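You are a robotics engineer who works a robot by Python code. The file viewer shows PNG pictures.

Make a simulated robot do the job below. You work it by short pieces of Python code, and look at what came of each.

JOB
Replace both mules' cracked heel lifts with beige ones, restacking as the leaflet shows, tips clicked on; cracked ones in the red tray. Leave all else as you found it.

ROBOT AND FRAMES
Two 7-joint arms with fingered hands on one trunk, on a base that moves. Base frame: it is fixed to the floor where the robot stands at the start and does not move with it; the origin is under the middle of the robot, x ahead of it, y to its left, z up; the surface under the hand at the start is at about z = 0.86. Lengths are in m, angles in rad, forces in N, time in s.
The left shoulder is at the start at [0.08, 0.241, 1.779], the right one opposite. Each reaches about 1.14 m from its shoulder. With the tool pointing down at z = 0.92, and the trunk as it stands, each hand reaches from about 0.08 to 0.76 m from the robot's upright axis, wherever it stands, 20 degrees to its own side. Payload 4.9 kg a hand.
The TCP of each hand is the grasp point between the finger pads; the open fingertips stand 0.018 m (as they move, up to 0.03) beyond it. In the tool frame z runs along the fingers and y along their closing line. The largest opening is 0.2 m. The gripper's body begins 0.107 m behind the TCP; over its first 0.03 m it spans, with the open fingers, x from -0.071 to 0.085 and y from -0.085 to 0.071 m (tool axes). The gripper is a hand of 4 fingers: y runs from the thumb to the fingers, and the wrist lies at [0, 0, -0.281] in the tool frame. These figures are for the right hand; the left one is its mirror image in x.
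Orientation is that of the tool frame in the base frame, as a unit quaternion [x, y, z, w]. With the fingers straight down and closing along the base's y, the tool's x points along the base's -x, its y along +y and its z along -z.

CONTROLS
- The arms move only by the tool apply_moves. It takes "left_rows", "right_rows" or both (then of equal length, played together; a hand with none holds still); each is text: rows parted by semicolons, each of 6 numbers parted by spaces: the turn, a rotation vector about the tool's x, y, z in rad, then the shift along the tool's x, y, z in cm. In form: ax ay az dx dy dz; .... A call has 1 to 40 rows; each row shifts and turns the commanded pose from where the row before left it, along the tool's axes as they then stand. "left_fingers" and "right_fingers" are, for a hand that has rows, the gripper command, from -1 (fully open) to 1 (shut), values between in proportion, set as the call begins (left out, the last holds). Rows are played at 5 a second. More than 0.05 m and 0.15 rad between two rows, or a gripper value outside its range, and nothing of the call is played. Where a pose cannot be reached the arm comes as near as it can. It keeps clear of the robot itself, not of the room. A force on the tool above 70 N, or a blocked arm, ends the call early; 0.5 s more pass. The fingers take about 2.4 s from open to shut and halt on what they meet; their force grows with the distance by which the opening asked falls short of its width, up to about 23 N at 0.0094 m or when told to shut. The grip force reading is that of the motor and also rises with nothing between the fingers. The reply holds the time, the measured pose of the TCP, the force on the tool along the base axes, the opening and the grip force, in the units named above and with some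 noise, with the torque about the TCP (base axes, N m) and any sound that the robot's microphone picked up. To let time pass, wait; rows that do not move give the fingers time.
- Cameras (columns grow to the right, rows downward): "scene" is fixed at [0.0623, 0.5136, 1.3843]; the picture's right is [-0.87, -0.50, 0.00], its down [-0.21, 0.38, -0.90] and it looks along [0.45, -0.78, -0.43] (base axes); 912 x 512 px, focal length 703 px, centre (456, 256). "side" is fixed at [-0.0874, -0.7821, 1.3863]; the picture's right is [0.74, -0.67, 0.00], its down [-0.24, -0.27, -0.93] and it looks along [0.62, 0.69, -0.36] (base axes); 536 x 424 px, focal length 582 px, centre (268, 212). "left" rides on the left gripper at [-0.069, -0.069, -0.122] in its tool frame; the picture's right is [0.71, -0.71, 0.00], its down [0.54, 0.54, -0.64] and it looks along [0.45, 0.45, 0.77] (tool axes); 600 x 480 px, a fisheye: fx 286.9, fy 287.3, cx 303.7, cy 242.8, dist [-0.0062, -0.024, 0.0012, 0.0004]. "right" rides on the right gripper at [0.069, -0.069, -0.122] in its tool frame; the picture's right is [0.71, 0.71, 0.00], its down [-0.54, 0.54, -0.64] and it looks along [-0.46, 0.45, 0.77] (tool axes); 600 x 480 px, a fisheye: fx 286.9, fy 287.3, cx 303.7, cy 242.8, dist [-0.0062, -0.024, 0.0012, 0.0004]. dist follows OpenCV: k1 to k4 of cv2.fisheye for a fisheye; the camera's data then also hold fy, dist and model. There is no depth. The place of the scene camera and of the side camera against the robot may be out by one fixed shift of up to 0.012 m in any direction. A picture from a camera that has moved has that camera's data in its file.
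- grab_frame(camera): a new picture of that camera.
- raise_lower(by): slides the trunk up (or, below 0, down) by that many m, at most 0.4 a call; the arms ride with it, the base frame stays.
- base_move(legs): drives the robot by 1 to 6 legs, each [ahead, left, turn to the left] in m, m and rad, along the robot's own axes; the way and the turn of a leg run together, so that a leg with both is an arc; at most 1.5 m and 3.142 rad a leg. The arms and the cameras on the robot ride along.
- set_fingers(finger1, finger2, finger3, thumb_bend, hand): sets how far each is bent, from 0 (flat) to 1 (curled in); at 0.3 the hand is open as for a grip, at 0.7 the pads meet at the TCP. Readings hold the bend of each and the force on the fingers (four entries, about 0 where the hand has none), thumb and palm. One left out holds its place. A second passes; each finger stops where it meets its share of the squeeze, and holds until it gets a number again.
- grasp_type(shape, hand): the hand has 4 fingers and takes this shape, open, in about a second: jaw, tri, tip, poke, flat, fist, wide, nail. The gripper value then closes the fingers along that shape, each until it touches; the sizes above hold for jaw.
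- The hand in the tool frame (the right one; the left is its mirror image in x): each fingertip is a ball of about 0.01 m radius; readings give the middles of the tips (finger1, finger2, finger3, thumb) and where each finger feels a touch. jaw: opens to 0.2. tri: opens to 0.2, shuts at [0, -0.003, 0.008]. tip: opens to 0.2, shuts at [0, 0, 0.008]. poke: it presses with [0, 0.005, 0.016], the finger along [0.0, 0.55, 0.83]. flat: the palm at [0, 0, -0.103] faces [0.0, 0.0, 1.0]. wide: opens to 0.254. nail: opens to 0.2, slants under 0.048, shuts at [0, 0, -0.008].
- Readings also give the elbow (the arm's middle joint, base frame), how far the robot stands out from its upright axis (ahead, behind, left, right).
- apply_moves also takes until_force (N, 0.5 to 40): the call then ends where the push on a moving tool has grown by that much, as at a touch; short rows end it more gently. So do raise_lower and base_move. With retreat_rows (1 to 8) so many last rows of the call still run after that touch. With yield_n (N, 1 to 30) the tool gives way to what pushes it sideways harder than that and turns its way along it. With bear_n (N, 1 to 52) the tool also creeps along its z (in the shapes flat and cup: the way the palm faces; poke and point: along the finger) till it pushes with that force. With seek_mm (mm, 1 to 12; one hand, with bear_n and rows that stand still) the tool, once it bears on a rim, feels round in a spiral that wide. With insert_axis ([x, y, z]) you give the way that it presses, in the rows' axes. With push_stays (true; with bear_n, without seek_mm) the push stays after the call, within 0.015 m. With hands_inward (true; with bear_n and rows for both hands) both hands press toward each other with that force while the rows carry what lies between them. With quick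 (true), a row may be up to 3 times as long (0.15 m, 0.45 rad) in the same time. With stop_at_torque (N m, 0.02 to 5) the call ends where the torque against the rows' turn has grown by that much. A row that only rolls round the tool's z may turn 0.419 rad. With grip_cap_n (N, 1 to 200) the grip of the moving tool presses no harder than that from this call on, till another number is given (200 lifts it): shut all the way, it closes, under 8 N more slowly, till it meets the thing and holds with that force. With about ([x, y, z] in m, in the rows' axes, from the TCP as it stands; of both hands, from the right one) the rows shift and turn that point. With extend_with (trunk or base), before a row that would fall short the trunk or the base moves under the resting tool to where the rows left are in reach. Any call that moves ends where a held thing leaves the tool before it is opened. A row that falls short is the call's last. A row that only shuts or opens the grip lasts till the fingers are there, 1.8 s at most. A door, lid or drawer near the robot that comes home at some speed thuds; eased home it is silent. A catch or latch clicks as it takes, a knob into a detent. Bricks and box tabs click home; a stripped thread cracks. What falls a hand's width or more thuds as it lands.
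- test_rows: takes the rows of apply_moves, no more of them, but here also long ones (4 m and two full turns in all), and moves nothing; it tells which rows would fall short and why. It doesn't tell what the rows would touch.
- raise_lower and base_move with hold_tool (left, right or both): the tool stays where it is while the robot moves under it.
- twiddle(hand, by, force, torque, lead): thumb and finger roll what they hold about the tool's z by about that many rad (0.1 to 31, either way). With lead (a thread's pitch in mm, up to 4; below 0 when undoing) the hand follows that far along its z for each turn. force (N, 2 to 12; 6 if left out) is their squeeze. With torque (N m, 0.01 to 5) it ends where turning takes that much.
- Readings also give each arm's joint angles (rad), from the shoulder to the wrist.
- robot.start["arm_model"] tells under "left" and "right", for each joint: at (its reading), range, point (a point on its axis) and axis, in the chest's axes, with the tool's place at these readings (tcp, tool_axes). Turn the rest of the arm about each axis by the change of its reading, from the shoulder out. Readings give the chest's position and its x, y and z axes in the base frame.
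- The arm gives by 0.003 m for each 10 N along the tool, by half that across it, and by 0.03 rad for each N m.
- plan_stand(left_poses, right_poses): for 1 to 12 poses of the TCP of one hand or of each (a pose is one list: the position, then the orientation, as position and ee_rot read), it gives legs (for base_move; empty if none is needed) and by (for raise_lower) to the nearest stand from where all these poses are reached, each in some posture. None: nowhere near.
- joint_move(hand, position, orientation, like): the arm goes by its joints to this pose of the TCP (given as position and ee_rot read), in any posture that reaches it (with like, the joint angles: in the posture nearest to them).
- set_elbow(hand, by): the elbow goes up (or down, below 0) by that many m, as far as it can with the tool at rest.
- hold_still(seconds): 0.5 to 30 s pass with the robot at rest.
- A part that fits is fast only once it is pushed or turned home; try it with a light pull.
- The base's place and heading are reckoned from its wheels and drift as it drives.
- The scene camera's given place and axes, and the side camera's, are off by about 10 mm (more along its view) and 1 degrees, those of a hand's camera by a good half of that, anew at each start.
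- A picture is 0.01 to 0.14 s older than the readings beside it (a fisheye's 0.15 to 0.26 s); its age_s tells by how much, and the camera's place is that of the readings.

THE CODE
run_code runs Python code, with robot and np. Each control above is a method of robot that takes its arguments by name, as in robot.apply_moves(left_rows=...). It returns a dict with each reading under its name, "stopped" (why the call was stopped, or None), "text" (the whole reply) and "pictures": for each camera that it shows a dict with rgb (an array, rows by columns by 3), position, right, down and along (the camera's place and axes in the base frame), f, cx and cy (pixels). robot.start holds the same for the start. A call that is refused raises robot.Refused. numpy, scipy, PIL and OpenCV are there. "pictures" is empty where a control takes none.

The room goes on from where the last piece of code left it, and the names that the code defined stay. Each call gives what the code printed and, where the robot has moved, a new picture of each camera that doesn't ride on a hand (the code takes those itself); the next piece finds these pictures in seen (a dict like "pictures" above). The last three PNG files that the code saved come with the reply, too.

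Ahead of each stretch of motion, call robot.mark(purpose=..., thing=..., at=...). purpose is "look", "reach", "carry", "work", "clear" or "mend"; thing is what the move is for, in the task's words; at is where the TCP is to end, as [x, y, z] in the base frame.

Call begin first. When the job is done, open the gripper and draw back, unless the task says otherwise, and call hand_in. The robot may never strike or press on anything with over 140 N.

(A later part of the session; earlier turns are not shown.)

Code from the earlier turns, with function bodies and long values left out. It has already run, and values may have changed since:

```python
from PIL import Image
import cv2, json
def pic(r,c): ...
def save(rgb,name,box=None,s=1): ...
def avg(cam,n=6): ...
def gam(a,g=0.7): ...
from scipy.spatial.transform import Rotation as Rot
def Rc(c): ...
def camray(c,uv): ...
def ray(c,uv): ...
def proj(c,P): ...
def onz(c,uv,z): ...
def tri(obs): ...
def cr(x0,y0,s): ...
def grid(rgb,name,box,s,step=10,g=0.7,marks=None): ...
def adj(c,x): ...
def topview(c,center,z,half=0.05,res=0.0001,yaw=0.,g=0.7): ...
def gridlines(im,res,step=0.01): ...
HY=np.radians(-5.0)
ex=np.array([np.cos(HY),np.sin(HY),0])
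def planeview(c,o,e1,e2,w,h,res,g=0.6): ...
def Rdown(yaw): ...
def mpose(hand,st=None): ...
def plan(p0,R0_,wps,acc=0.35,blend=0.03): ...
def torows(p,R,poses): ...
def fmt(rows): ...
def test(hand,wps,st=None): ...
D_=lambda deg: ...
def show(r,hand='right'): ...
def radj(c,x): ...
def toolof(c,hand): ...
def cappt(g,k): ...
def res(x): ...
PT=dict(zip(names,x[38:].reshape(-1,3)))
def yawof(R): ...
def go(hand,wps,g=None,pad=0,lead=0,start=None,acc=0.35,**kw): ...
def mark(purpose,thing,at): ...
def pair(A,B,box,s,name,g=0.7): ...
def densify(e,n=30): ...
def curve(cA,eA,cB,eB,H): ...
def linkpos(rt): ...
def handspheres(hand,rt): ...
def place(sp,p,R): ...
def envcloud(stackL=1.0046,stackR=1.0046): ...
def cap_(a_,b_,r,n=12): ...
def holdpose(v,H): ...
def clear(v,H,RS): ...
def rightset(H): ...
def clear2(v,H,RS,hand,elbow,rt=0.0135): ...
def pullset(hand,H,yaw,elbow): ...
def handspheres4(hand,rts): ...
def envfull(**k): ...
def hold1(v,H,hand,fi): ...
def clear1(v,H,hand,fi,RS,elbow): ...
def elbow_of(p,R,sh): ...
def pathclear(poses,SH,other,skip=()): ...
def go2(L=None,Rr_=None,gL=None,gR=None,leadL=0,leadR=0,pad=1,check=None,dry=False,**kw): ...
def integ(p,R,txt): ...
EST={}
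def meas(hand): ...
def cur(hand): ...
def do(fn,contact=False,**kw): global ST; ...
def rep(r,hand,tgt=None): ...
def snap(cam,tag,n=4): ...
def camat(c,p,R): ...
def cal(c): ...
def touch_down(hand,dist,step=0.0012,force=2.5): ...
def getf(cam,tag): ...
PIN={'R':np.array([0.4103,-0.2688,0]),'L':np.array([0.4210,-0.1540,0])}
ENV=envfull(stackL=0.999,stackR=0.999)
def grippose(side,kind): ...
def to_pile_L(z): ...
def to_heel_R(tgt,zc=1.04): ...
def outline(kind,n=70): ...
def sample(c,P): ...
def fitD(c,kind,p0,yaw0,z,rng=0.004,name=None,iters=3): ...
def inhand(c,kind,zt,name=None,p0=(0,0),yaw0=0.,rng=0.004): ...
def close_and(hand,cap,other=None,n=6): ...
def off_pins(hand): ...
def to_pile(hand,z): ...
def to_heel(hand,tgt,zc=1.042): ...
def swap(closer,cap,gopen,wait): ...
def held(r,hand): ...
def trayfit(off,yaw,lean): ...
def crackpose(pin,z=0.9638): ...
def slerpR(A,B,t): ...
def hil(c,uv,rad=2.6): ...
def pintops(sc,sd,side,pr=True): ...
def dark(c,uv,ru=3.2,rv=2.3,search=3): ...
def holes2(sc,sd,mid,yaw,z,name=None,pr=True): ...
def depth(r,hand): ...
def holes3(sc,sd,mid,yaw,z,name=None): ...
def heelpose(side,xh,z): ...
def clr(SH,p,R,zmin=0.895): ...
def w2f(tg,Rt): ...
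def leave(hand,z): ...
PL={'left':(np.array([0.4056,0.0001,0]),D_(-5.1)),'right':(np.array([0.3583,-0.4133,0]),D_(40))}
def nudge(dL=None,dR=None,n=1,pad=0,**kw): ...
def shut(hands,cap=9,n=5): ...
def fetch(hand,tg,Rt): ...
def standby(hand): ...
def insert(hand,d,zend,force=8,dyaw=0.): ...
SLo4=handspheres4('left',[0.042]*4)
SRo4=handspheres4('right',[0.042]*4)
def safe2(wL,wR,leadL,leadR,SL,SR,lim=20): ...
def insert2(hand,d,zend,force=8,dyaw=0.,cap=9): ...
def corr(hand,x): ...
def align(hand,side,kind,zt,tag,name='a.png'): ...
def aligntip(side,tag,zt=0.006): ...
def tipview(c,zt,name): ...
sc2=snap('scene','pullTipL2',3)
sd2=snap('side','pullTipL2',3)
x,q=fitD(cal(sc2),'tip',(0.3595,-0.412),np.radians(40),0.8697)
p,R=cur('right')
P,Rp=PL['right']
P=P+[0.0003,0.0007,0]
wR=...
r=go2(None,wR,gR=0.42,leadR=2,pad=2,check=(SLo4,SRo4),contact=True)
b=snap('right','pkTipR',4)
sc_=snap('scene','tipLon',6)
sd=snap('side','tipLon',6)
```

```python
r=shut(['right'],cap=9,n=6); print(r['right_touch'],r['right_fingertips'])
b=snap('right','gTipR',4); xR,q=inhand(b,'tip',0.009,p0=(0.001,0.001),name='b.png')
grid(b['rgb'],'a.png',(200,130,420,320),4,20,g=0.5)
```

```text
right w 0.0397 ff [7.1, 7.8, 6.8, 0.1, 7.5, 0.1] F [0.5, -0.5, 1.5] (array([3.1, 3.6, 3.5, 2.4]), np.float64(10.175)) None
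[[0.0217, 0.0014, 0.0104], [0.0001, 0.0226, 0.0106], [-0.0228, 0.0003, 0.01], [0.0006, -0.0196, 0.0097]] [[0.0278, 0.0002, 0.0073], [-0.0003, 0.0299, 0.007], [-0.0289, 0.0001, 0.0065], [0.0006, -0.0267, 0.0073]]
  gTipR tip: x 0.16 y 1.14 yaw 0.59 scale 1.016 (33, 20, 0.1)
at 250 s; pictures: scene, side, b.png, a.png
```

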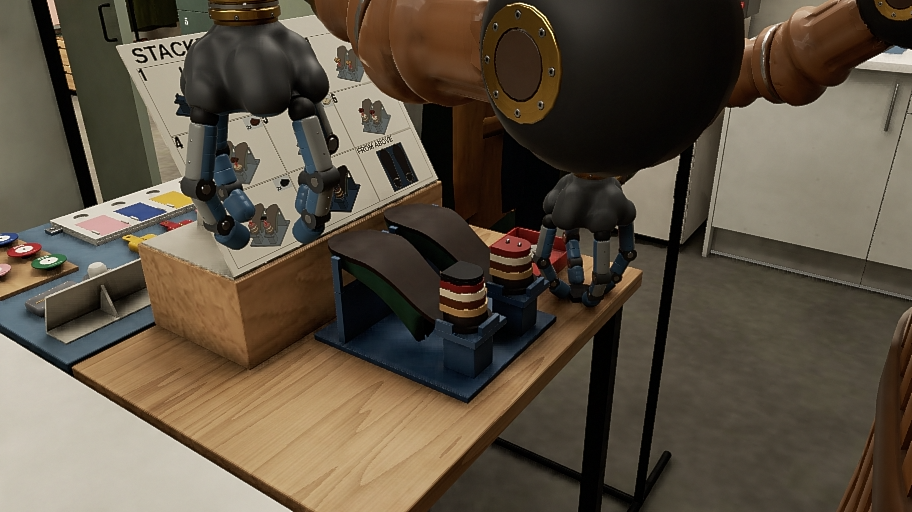

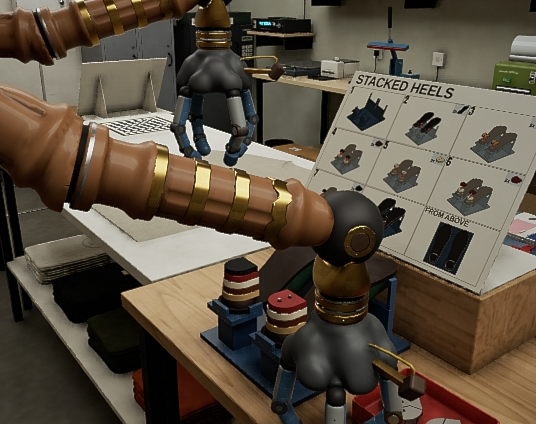

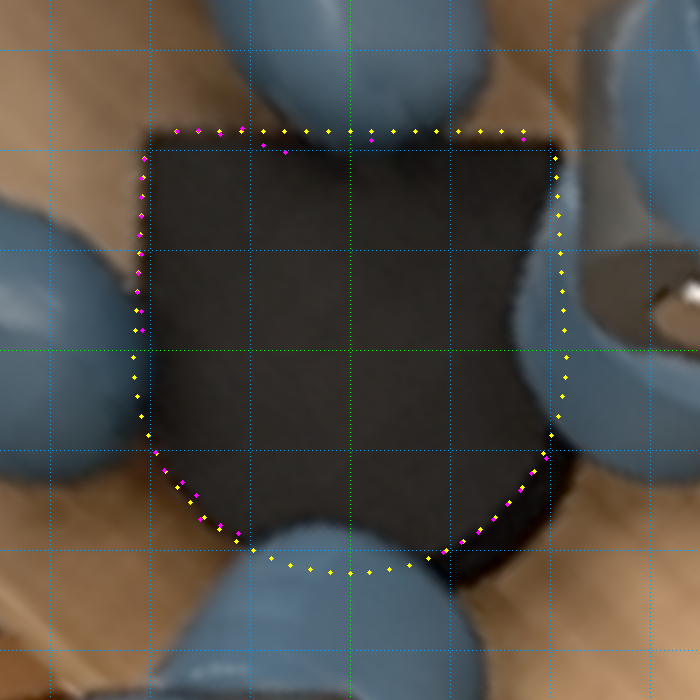

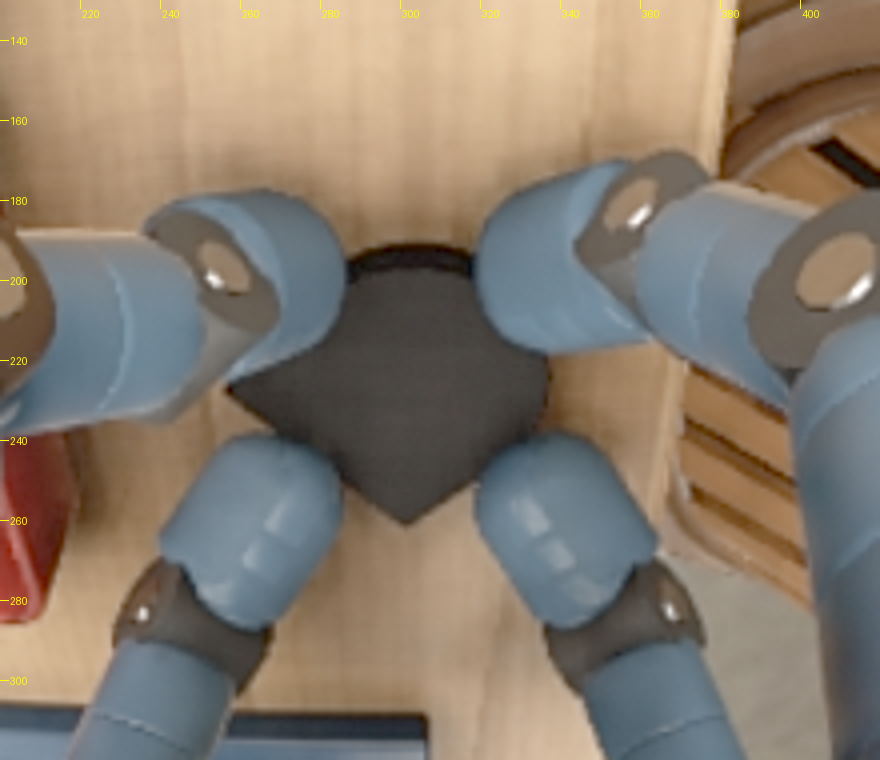

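```python
pl,Rl=cur('right')
mark('carry','second heel tip',pl+[0,0,0.008])
r=go('right',[(pl+[0,0,0.008],None,0.03)],lead=2,grip_cap_n=3)
print(depth(r,'right')); b1=snap('right','upTipR2a',1); t1=r['clock']
r=do(robot.hold_still,seconds=0.8); print(r['clock'],depth(r,'right'),r['right_finger forces'],r['right_grip_width'],r['stopped']); b2=snap('right','upTipR2b',1)
print(b1.get('age_s'),b2.get('age_s'))
pair(b1,b2,(240,170,360,280),6,'a.png',g=0.5)
```

```text
right t 251.7 stop=None est [ 0.3592 -0.4134  0.8866] meas-est [-0.1 -1.6  0.9] err [ 0.6 -0.8  0.4] yaw 39.42 tilt [ 0.0005 -0.0012]
   F [0.6, -0.7, -0.2] mean None T [0.04, 0.03, -0.01] w 0.0378 gf 3.0 ff [0.0, 0.0, 0.1, 0.0, 0.0, 0.1]
   tips [[0.0257, 0.0005, 0.0067], [0.0002, 0.0273, 0.0063], [-0.0272, -0.0004, 0.0058], [-0.0003, -0.0246, 0.0063]] 
   touch None
(array([], dtype=float64), 99)
253.2 (array([ 9.9, 10.9]), np.float64(18.549999999999997)) [0.6, 5.3, 0.0, 0.0, 0.0, 0.0] 0.0202 None
0.174 0.172
at 253 s; pictures: scene, side, a.png
```

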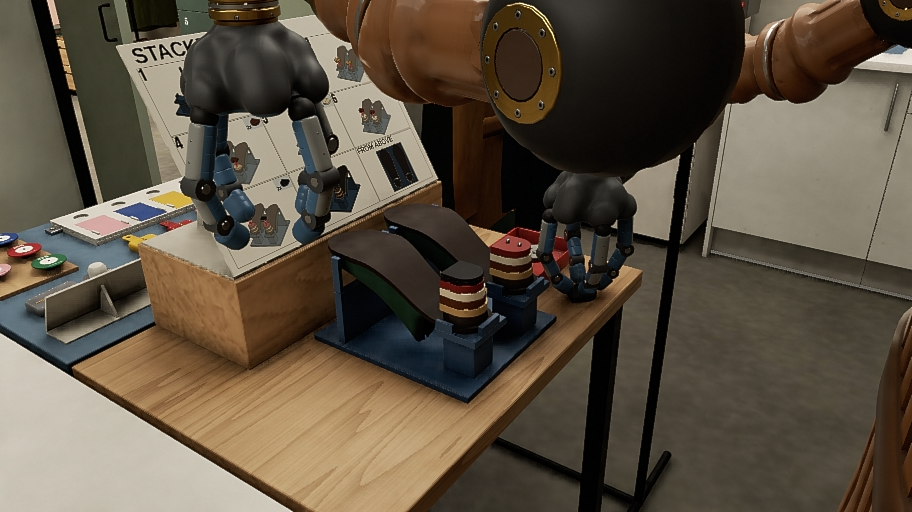

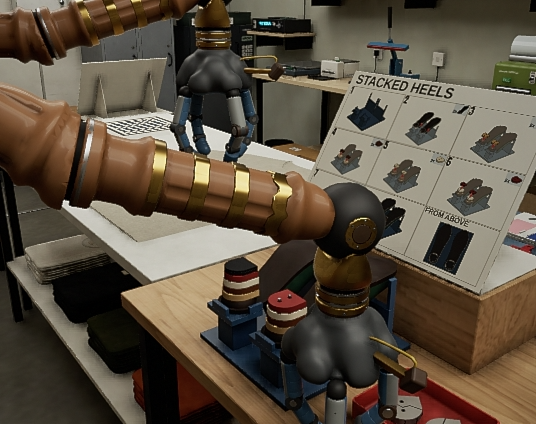

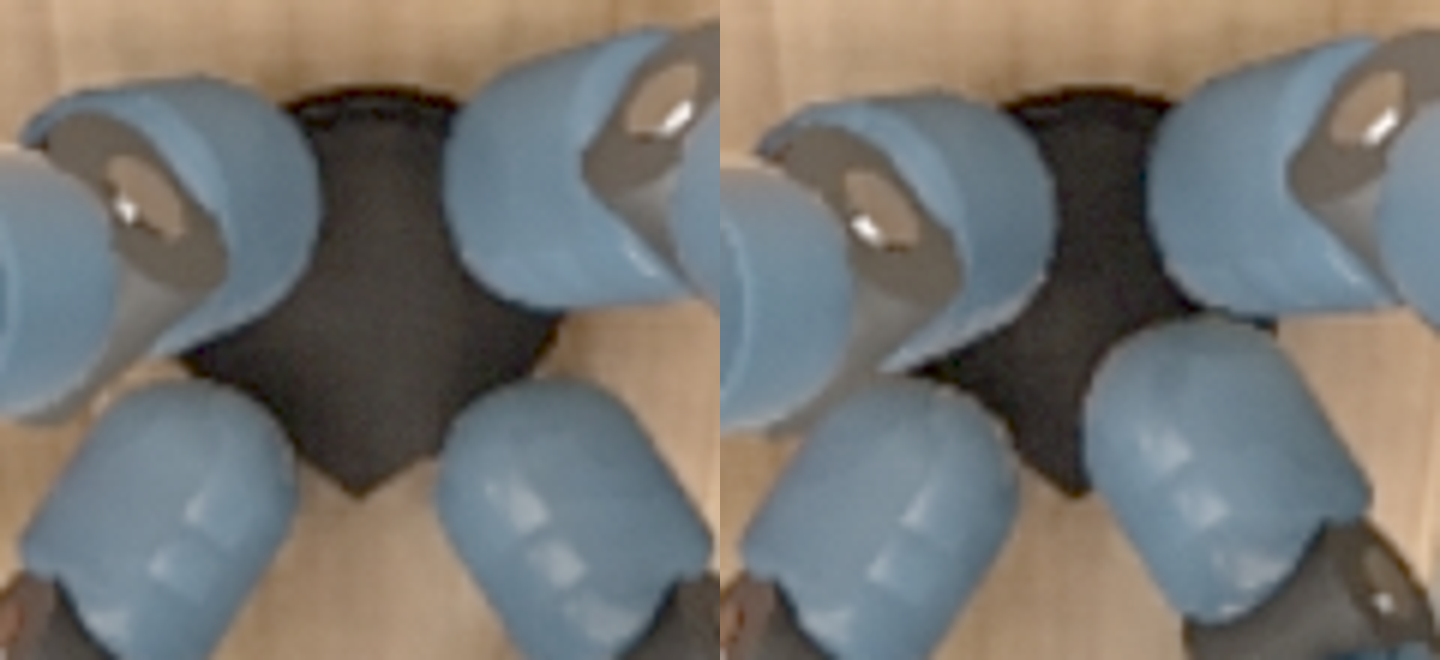

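```python
p,R=cur('right'); YN=-44.
wR=[(p+[0,0,0.014],None,0.07,0.005),(np.array([0.3585,-0.413,0.985]),D_(YN),0.15)]
go2(None,wR,check=(SLo4,SRo4),dry=True)
mark('mend','second heel tip',wR[-1][0])
r=go('right',wR)
r=do(robot.grasp_type,shape='nail',hand='right'); rep(r,'right')
c=snap('right','nailOpen',4)
x,q=fitD(cal(c),'tip',(0.358,-0.411),np.radians(39.5),0.8697,name='b.png'); print(x,np.degrees(x[2]),q)
grid(c['rgb'],'a.png',(0,0,600,480),1.6,40)
print(r['right_bend'],r['right_grip_width'])
```

```text
rows 14 hand-hand [336, 336, 337, 337, 337, 338, 339, 336, 333, 332, 331, 331, 331, 331]
env [(140, 13), (140, 16), (140, 18), (140, 21), (140, 26), (140, 32), (140, 37), (140, 40), (140, 39), (140, 42), (140, 48), (140, 55), (140, 58), (140, 58)]
every row is in reach
right t 253.9 stop=stopped in row 1 (right hand): the held thing left the tool; the commanded pose is now the measured one est [ 0.3584 -0.4135  0.8879] meas-est [ 0.4 -1.3  0. ] err [ -0.1  -0.5 -97.1] yaw 39.81 tilt [-0.0001 -0.0024]
   F [0.0, -0.1, 0.1] mean None T [0.01, 0.01, -0.01] w 0.0185 gf 2.9 ff [0.1, 0.1, 0.0, 0.0, 0.0, 0.0]
   tips [[0.0179, 0.0, 0.0064], [-0.0004, 0.0051, 0.0061], [-0.0206, -0.0003, 0.006], [0.0, -0.0156, 0.0071]] 
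   touch None
right t 255.3 stop=None est [ 0.3584 -0.4135  0.8879] meas-est [ 1.1 -0.7 -0.3] err None yaw 39.81 tilt [-0.0001 -0.0024]
   F [-0.2, -0.6, -0.1] mean None T [0.03, -0.01, -0.02] w 0.1889 gf 0.0 ff [0.1, 0.1, 0.0, 0.0, 0.2, 0.1]
   tips [[0.1377, 0.0, -0.0073], [0.0003, 0.1063, 0.0096], [-0.1392, 0.0003, -0.0075], [0.0005, -0.1029, 0.0113]] 
   touch None
[ 0.3577 -0.4111  0.6687  1.0107] 38.31364934500444 (72, 51, 0.17)
[0.1, 0.31, 0.03, 0.32] 0.1889
at 256 s; pictures: scene, side, b.png, a.png
```

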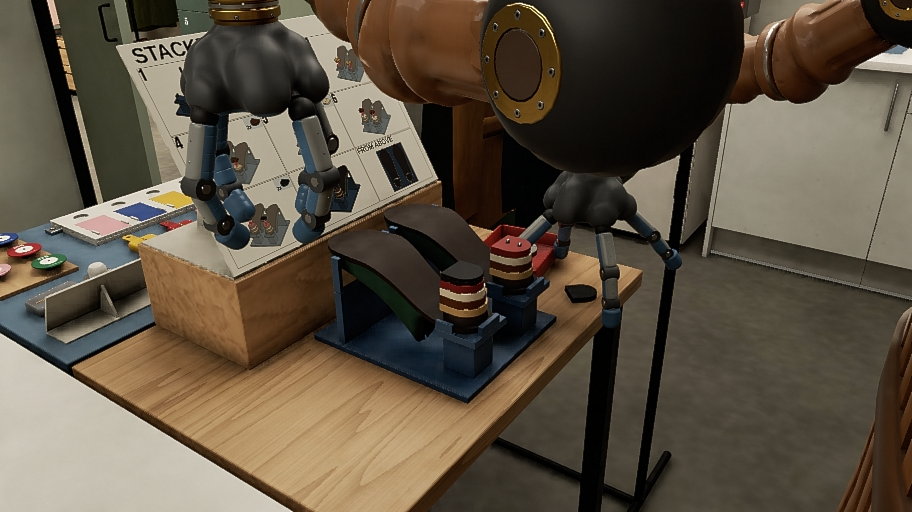

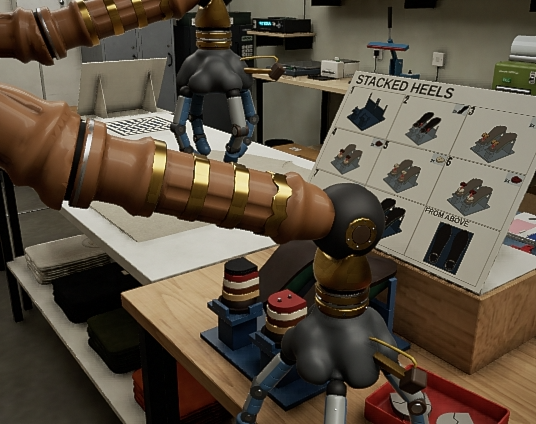

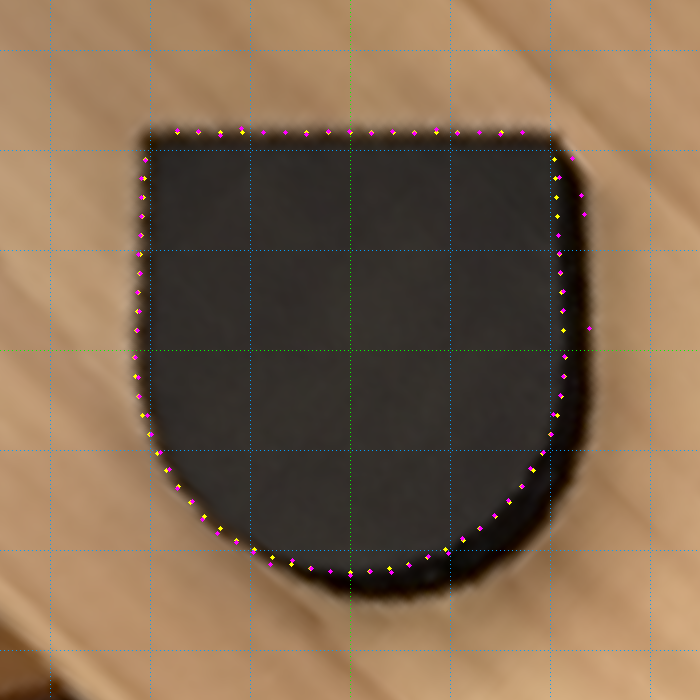

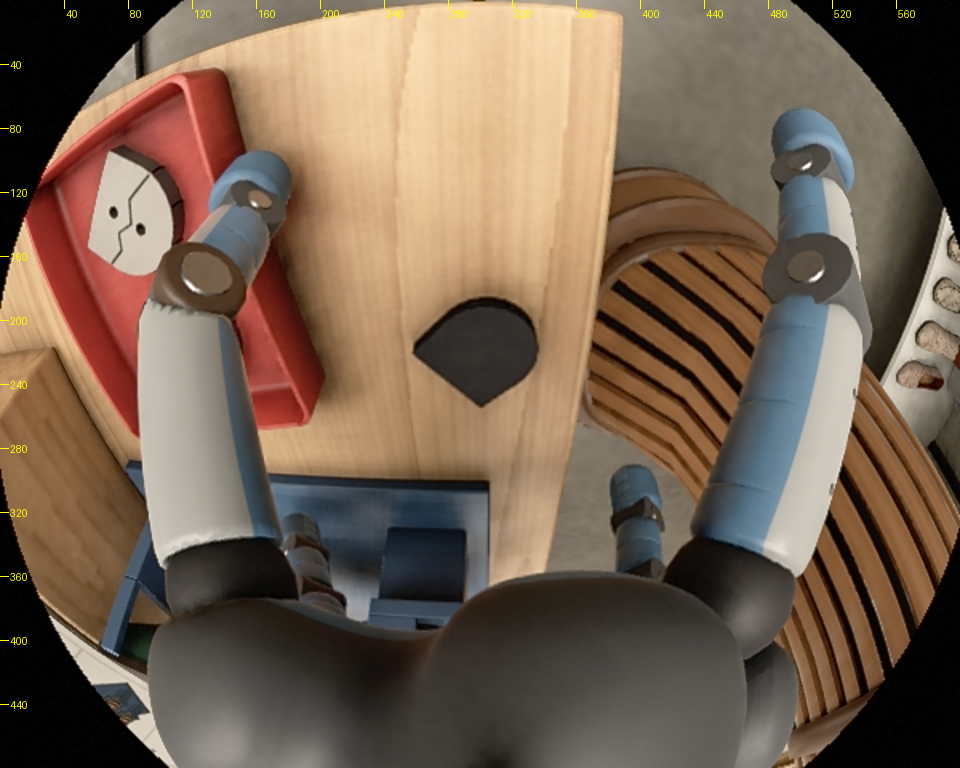

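```python
c=snap('right','trayMoved',4); sc_=snap('scene','trayMoved',6); sd=snap('side','trayMoved',6)
old=np.array([PT[k] for k in ('tr1','tr2','tr3','tr4')])
A=cal(c)
im=gridlines(topview(A,(0.47,-0.46),0.8888,0.13,0.0003),0.0003)
for P in old: cv2.circle(im,(int(433-(P[1]+0.46)/0.0003),int(433-(P[0]-0.47)/0.0003)),4,(0,255,0),-1)
Image.fromarray(im).save('a.png')
pair(getf('scene','tipLon'),sc_,(470,195,690,335),3.5,'b.png'); pair(getf('side','pullTipL2'),sd,(230,330,536,424),2.6,'c.png')
pintops(sc_,sd,'R')
```

```text
R 1 [ 0.4196 -0.2698  0.9991] [np.float64(0.1), np.float64(0.1)] [238, 145] [array([508.04, 239.66]), array([289.87, 295.34])]
   R -1 [ 0.4018 -0.2666  0.9988] [np.float64(0.4), np.float64(0.4)] [232, 201] [array([519.5 , 243.83]), array([279.26, 298.51])]
R mid [ 0.4107 -0.2682  0.999 ] vs PIN [-0.1  -0.11] len 18.1 yaw -9.9
at 256 s; pictures: a.png, b.png, c.png
```

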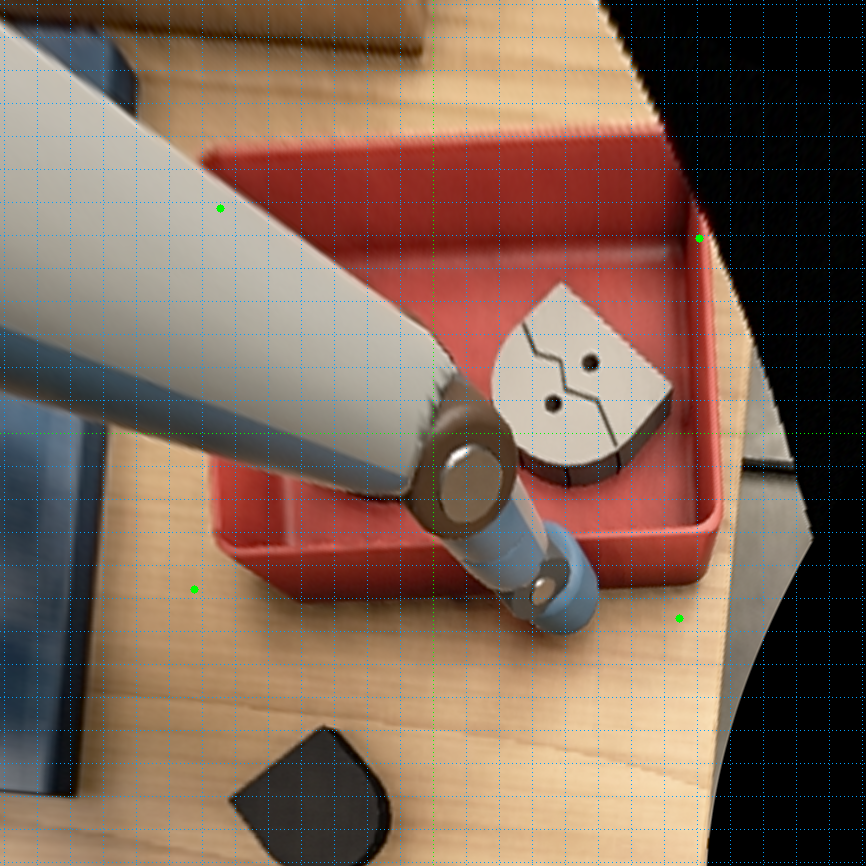

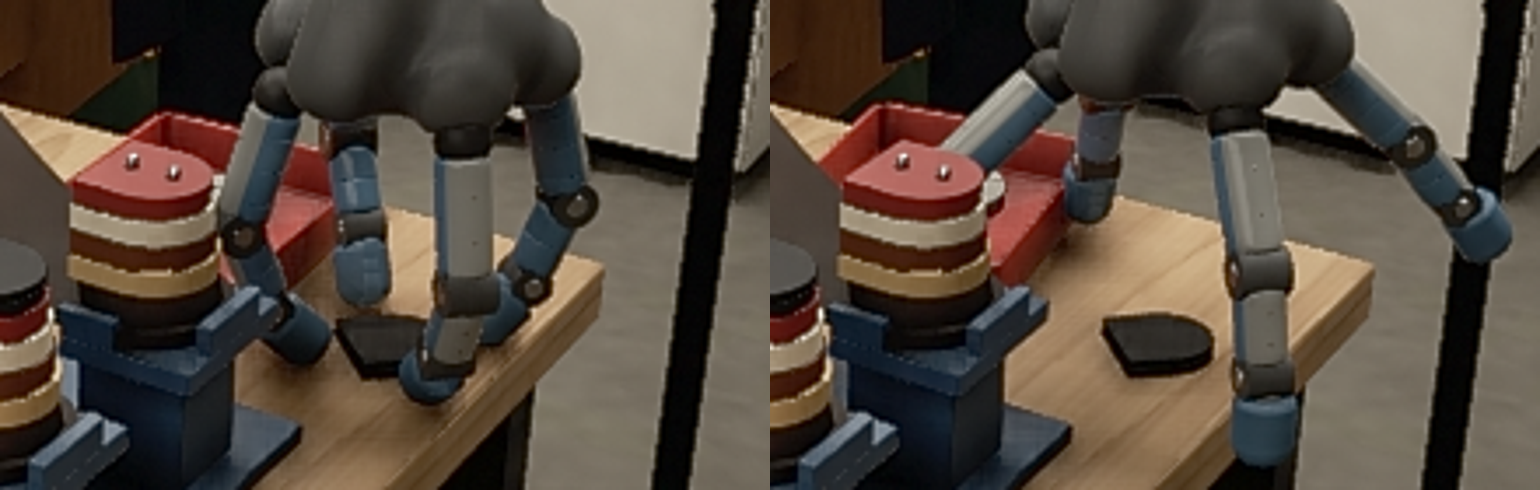

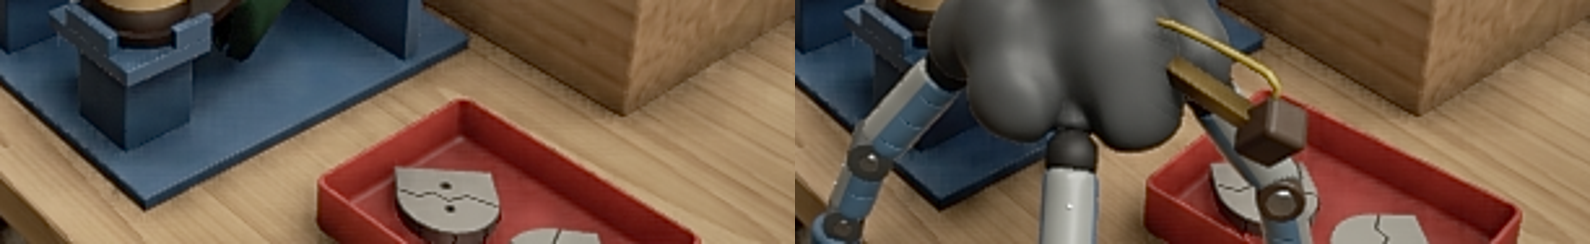

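```python
mark('mend','second heel tip',cur('right')[0])
r=do(robot.apply_moves,contact=True,right_rows=fmt([np.zeros(6)]*9),right_fingers=0.47); rep(r,'right'); print(r['right_bend'],r['right_shape'],r['stopped'])
c=snap('right','nail53',4); sd=snap('side','nail53',3); sc_=snap('scene','nail53',3)
grid(c['rgb'],'a.png',(170,110,470,340),3.5,20,g=0.55); grid(sc_['rgb'],'b.png',(500,170,700,340),5,20,g=0.55)
E=ENV.data
for d_ in (0.10,0.12,0.135,0.146,0.16):
    P=PIN['R']+d_*ex; m=np.hypot(E[:,0]-P[0],E[:,1]-P[1])<0.006; print(d_,E[m,2].max() if m.any() else None)
```

```text
right t 260.1 stop=None est [ 0.3584 -0.4135  0.8879] meas-est [ 1.2 -0.6 -0. ] err None yaw 39.81 tilt [-0.0001 -0.0024]
   F [0.9, 0.2, 0.4] mean [-0.07, -0.18, -0.02] T [0.03, 0.01, 0.01] w 0.053 gf 0.1 ff [0.1, 0.0, 0.0, 0.0, 0.1, 0.0]
   tips [[0.1448, 0.0004, -0.0121], [-0.001, 0.0363, -0.0039], [-0.146, 0.0007, -0.0135], [0.0005, -0.0354, -0.0043]] 
   touch None
[0.0, 0.63, 0.0, 0.53] nail None
0.1 0.9889375
0.12 1.0006176470588235
0.135 1.0049
0.146 1.006475
0.16 1.0078888888888888
at 260 s; pictures: scene, side, a.png, b.png
```

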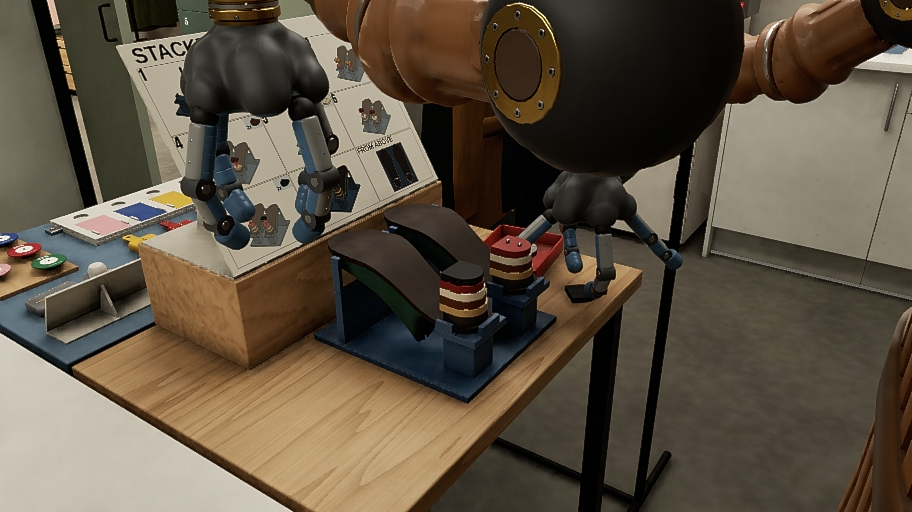

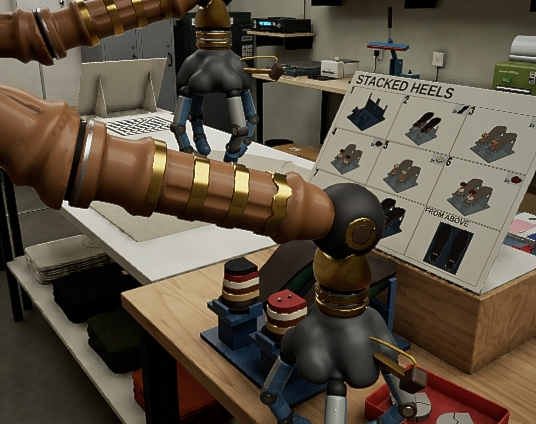

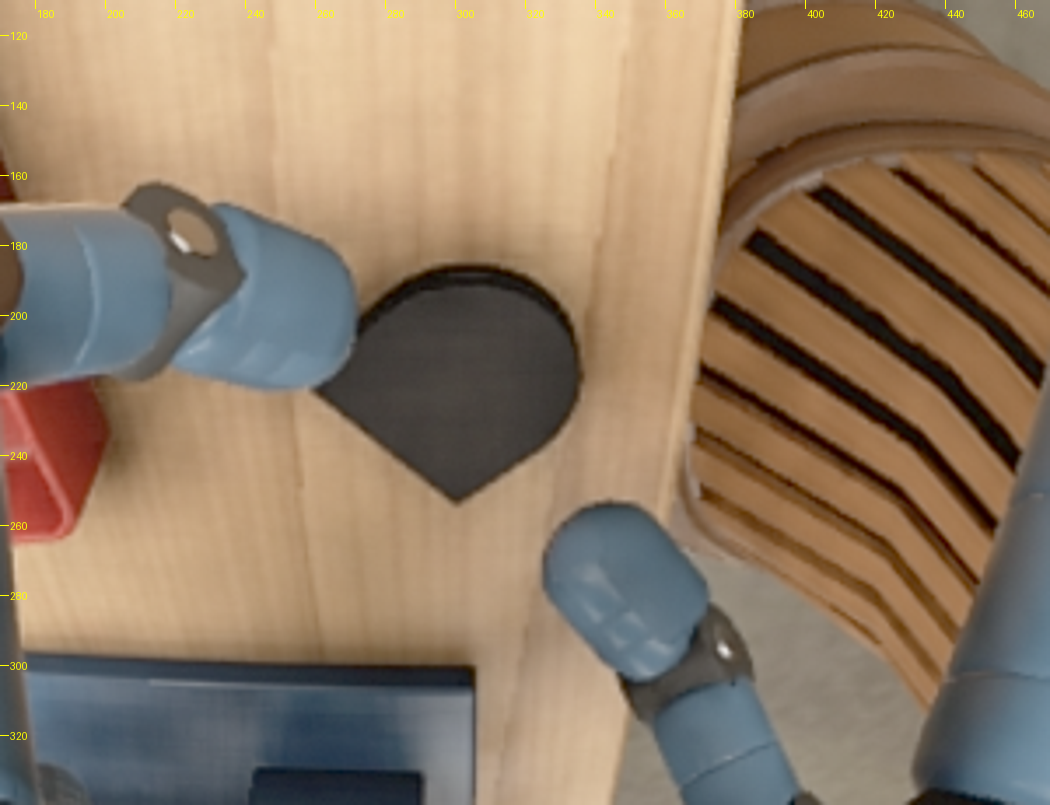

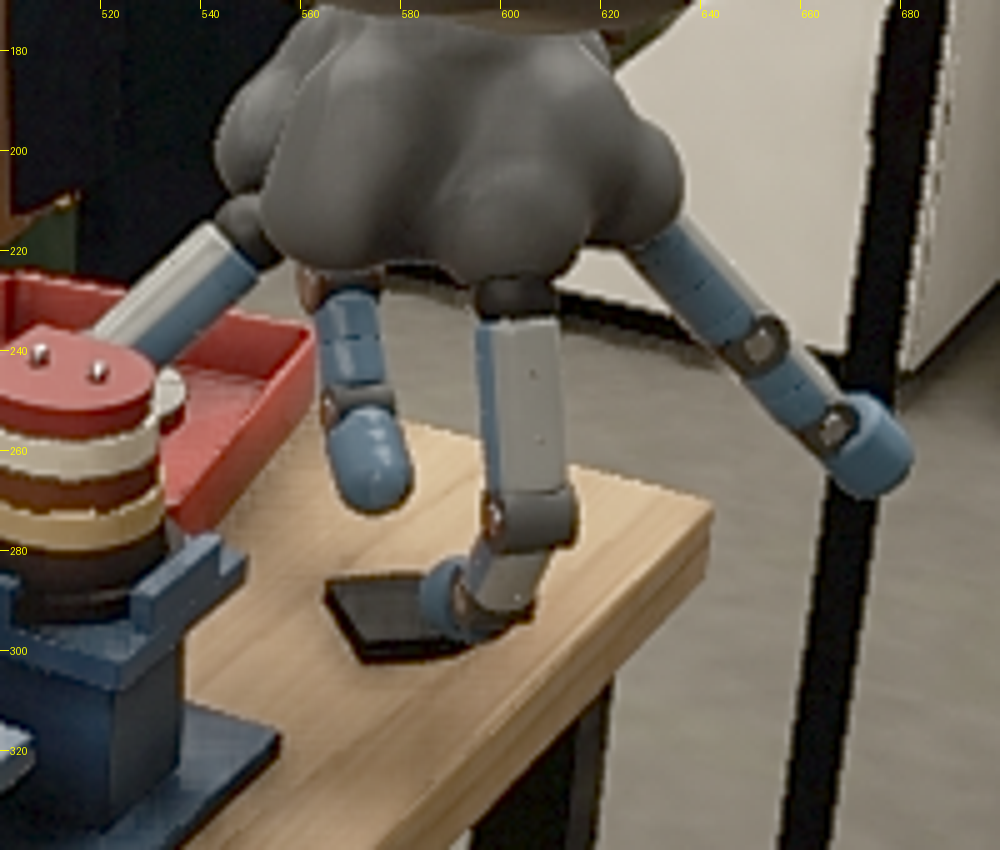

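```python
def leanR(yaw_deg,lean_deg):
    y=np.radians(yaw_deg); h=np.array([np.cos(y),np.sin(y),0]); return Rot.from_rotvec(-np.radians(lean_deg)*np.cross([0,0,1.],h)).as_matrix()@Rdown(y)
def nailspheres(rt=0.031,zt=-0.008):
    out=[]
    for sx in (1,-1):
        for t in np.linspace(0,1,12): out.append([sx*(0.146+t*(0.054-0.146)),0,-0.013+t*(-0.111+0.013),0.0115+0.002*t,1])
    for sy in (1,-1):
        J=[np.array(v) for v in ((rt,zt),(rt+0.024,zt-0.008),(0.074,-0.05),(0.054,-0.111))]
        for i,n in ((0,2),(1,4),(2,6)):
            for t in np.arange(n)/n: q=J[i]+t*(J[i+1]-J[i]); out.append([0,sy*q[0],q[1],0.011+0.001*i,1])
    return np.r_[np.array(out),SRo4[-7:]]
SN=nailspheres()
x,q=fitD(cal(c),'tip',(0.358,-0.411),np.radians(38.5),0.8697); print(x,np.degrees(x[2]),q)
hT=np.degrees(x[2]); hv=np.array([np.cos(x[2]),np.sin(x[2]),0]); lv=np.array([-hv[1],hv[0],0])
RN=leanR(hT,6); pinch=np.array([x[0],x[1],0])+0.002*hv-0.0006*lv
tgN=pinch+0.007*RN[:,2]*[1,1,0]
for z in (0.888,0.876,0.864):
    s_=place(SN,tgN+[0,0,z],RN); m=np.arange(12,24); d,i=ENV.query(s_[m,:3]); d-=s_[m,3]; print(z,'front idle finger',s_[12,:3],round(d.min(),4),ENV.data[i[d.argmin()]])
print(tgN,cur('right')[0])
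```

```text
[ 0.3577 -0.4115  0.6693  1.0066] 38.34821252774347 (64, 48, 0.19)
0.888 front idle finger [ 0.473  -0.321   0.9162] 0.0032 [ 0.4726 -0.3063  0.916 ]
0.876 front idle finger [ 0.473  -0.321   0.9042] 0.0047 [ 0.4726 -0.3063  0.911 ]
0.864 front idle finger [ 0.473  -0.321   0.8922] 0.0109 [ 0.4627 -0.3049  0.9052]
[ 0.3602 -0.4102  0.    ] [ 0.3584 -0.4135  0.8879]
at 260 s; pictures: none, as the robot has not moved
```

```python
mark('mend','second heel tip',tgN+[0,0,0.865])
r=go('right',[(tgN+[0,0,0.8755],RN,0.025,0.002),(tgN+[0,0,0.859],None,0.012)],g=0.52,until_force=3); print(r['right_bend'],r['stopped'])
c=snap('right','nailDown',4); sd=snap('side','nailDown',3); sc_=snap('scene','nailDown',3)
grid(c['rgb'],'a.png',(170,110,470,340),3.5,20,g=0.55); grid(sc_['rgb'],'b.png',(500,190,700,340),5,20,g=0.55)
x2,q=fitD(cal(c),'tip',x[:2],x[2],0.8697); print(x2,np.degrees(x2[2]),q)
```

```text
right t 263.0 stop=stopped in row 11 (right hand): the force on the tool changed by as much as was asked; the commanded pose now lies on the row's line, as far along as the tool got est [ 0.3613 -0.4114  0.8614] meas-est [ 0. -0.  0.] err [ 1.1 -1.1  2.4] yaw 38.40 tilt [0.0797 0.0668]
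   F [-1.1, -0.5, 1.1] mean None T [-0.02, -0.01, 0.0] w 0.0482 gf 0.2 ff [0.0, 0.8, 0.0, 0.0, 0.5, 0.0]
   tips [[0.1462, -0.0001, -0.0137], [0.0004, 0.0342, -0.0083], [-0.146, 0.0007, -0.0135], [-0.0005, -0.0324, -0.0076]] 
   touch [None, [0.0059, 0.0264, 0.0002], None, [0.0065, -0.0264, 0.0011]]
[0.0, 0.65, 0.0, 0.55] stopped in row 11 (right hand): the force on the tool changed by as much as was asked; the commanded pose now lies on the row's line, as far along as the tool got
[ 0.3585 -0.4125  0.6711  1.0112] 38.45193057533216 (66, 46, 0.11)
at 263 s; pictures: scene, side, a.png, b.png
```

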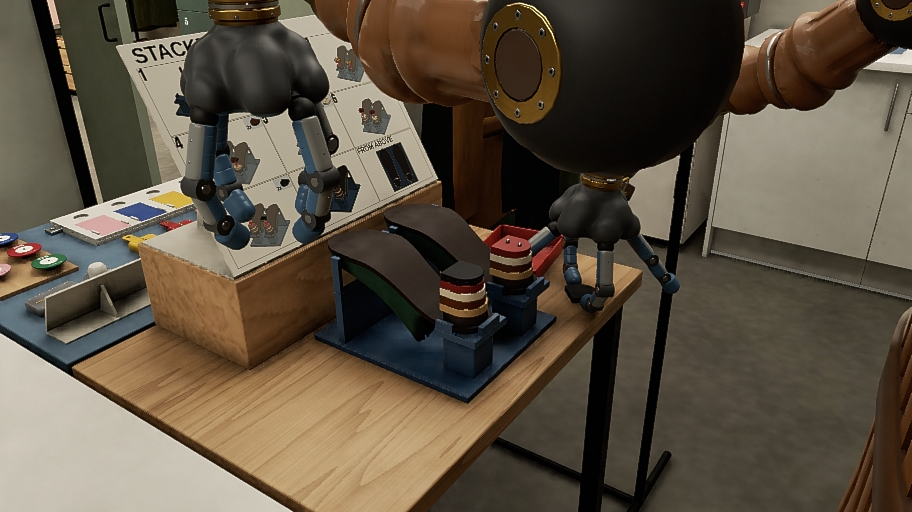

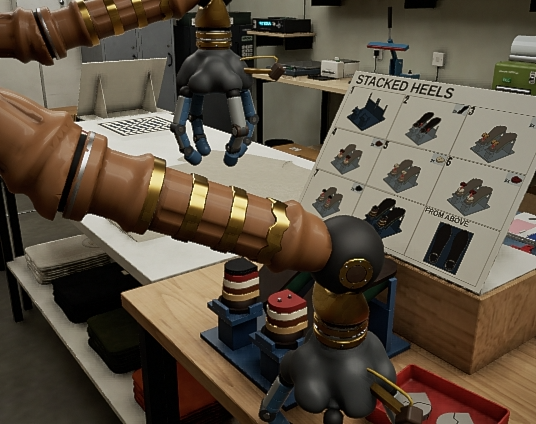

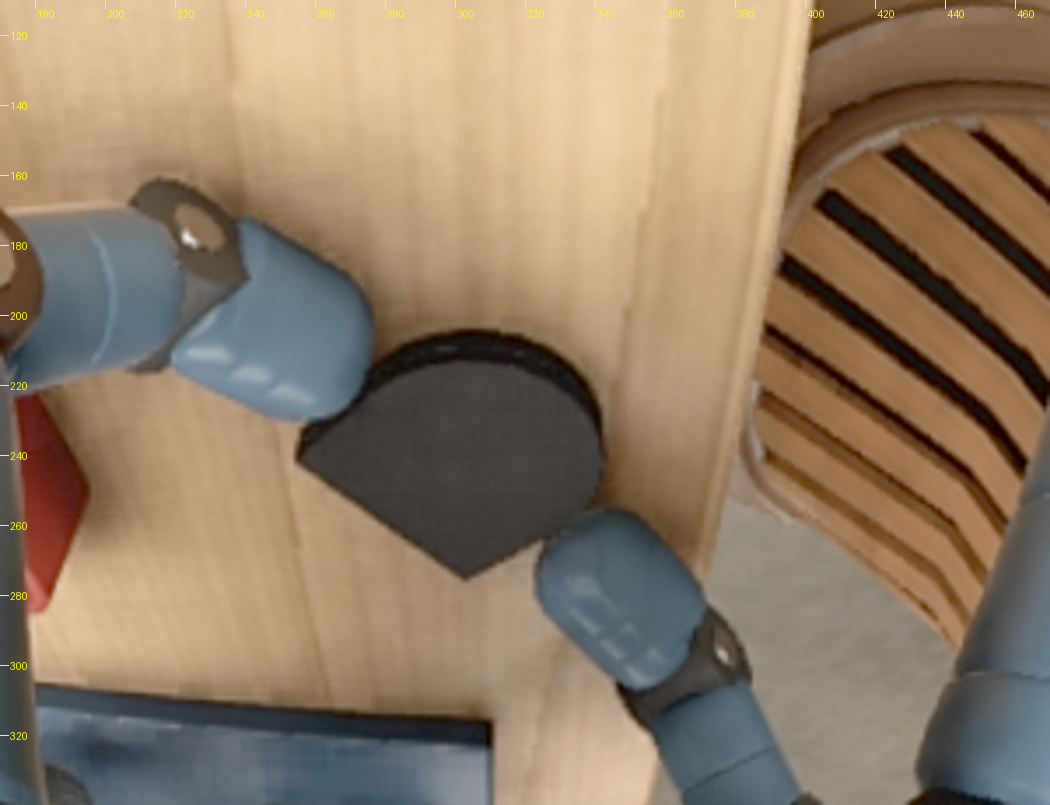

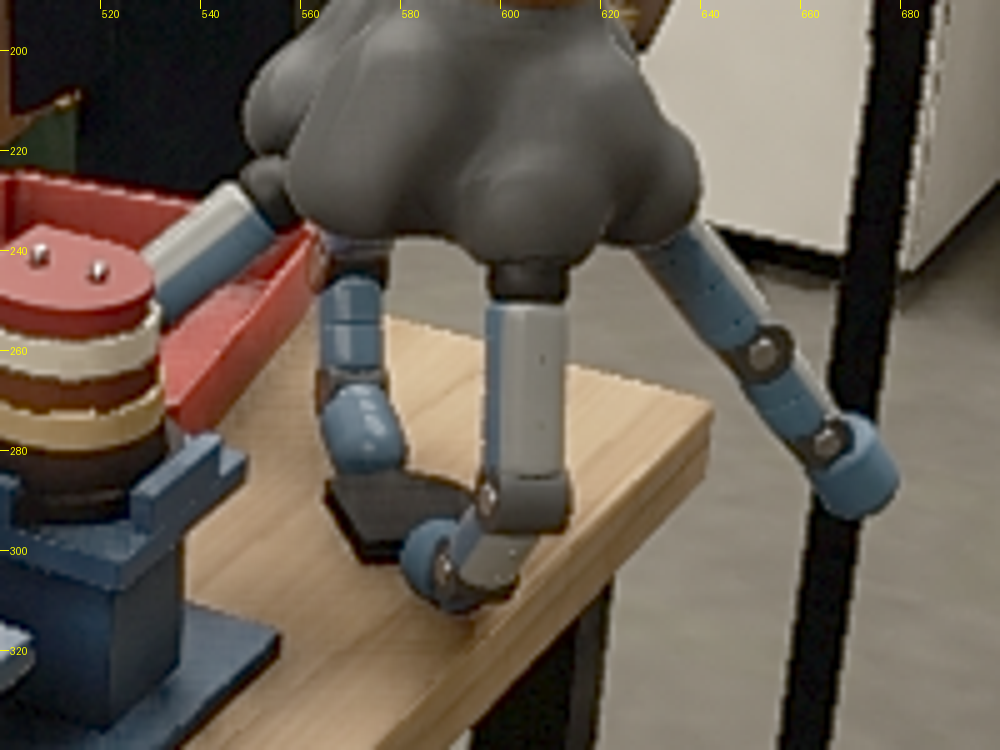

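```python
r=do(robot.apply_moves,right_rows=fmt([np.zeros(6)]*6),right_fingers=1.0,grip_cap_n=5,bear_n=3); rep(r,'right'); print(r['right_bend'],r['stopped'])
c=snap('right','nailShut',4); sc_=snap('scene','nailShut',3)
grid(c['rgb'],'a.png',(200,150,420,320),4.5,20,g=0.55); grid(sc_['rgb'],'b.png',(530,230,650,330),8,20,g=0.55)
x2,q=fitD(cal(c),'tip',x2[:2],x2[2],0.8697); print(x2,np.degrees(x2[2]),q)
```

```text
right t 265.1 stop=None est [ 0.3621 -0.4102  0.8619] meas-est [0. 0. 0.] err None yaw 38.42 tilt [0.0864 0.0766]
   F [0.6, 0.7, 3.0] mean [0.74, 0.22, 2.86] T [0.24, -0.31, -0.02] w 0.0396 gf 5.0 ff [0.0, 4.0, 2.8, 0.0, 4.1, 0.0]
   tips [[0.1213, 0.0001, 0.0043], [-0.0006, 0.0305, -0.0075], [-0.1304, -0.0001, -0.0004], [-0.0003, -0.0285, -0.009]] 
   touch [None, [0.0006, 0.0219, -0.0063], [-0.1292, 0.0003, 0.0059], [0.0012, -0.0214, -0.007]]
[0.22, 0.67, 0.16, 0.57] None
[ 0.359  -0.412   0.6675  1.0067] 38.24554950857899 (58, 38, 0.17)
at 265 s; pictures: scene, side, a.png, b.png
```

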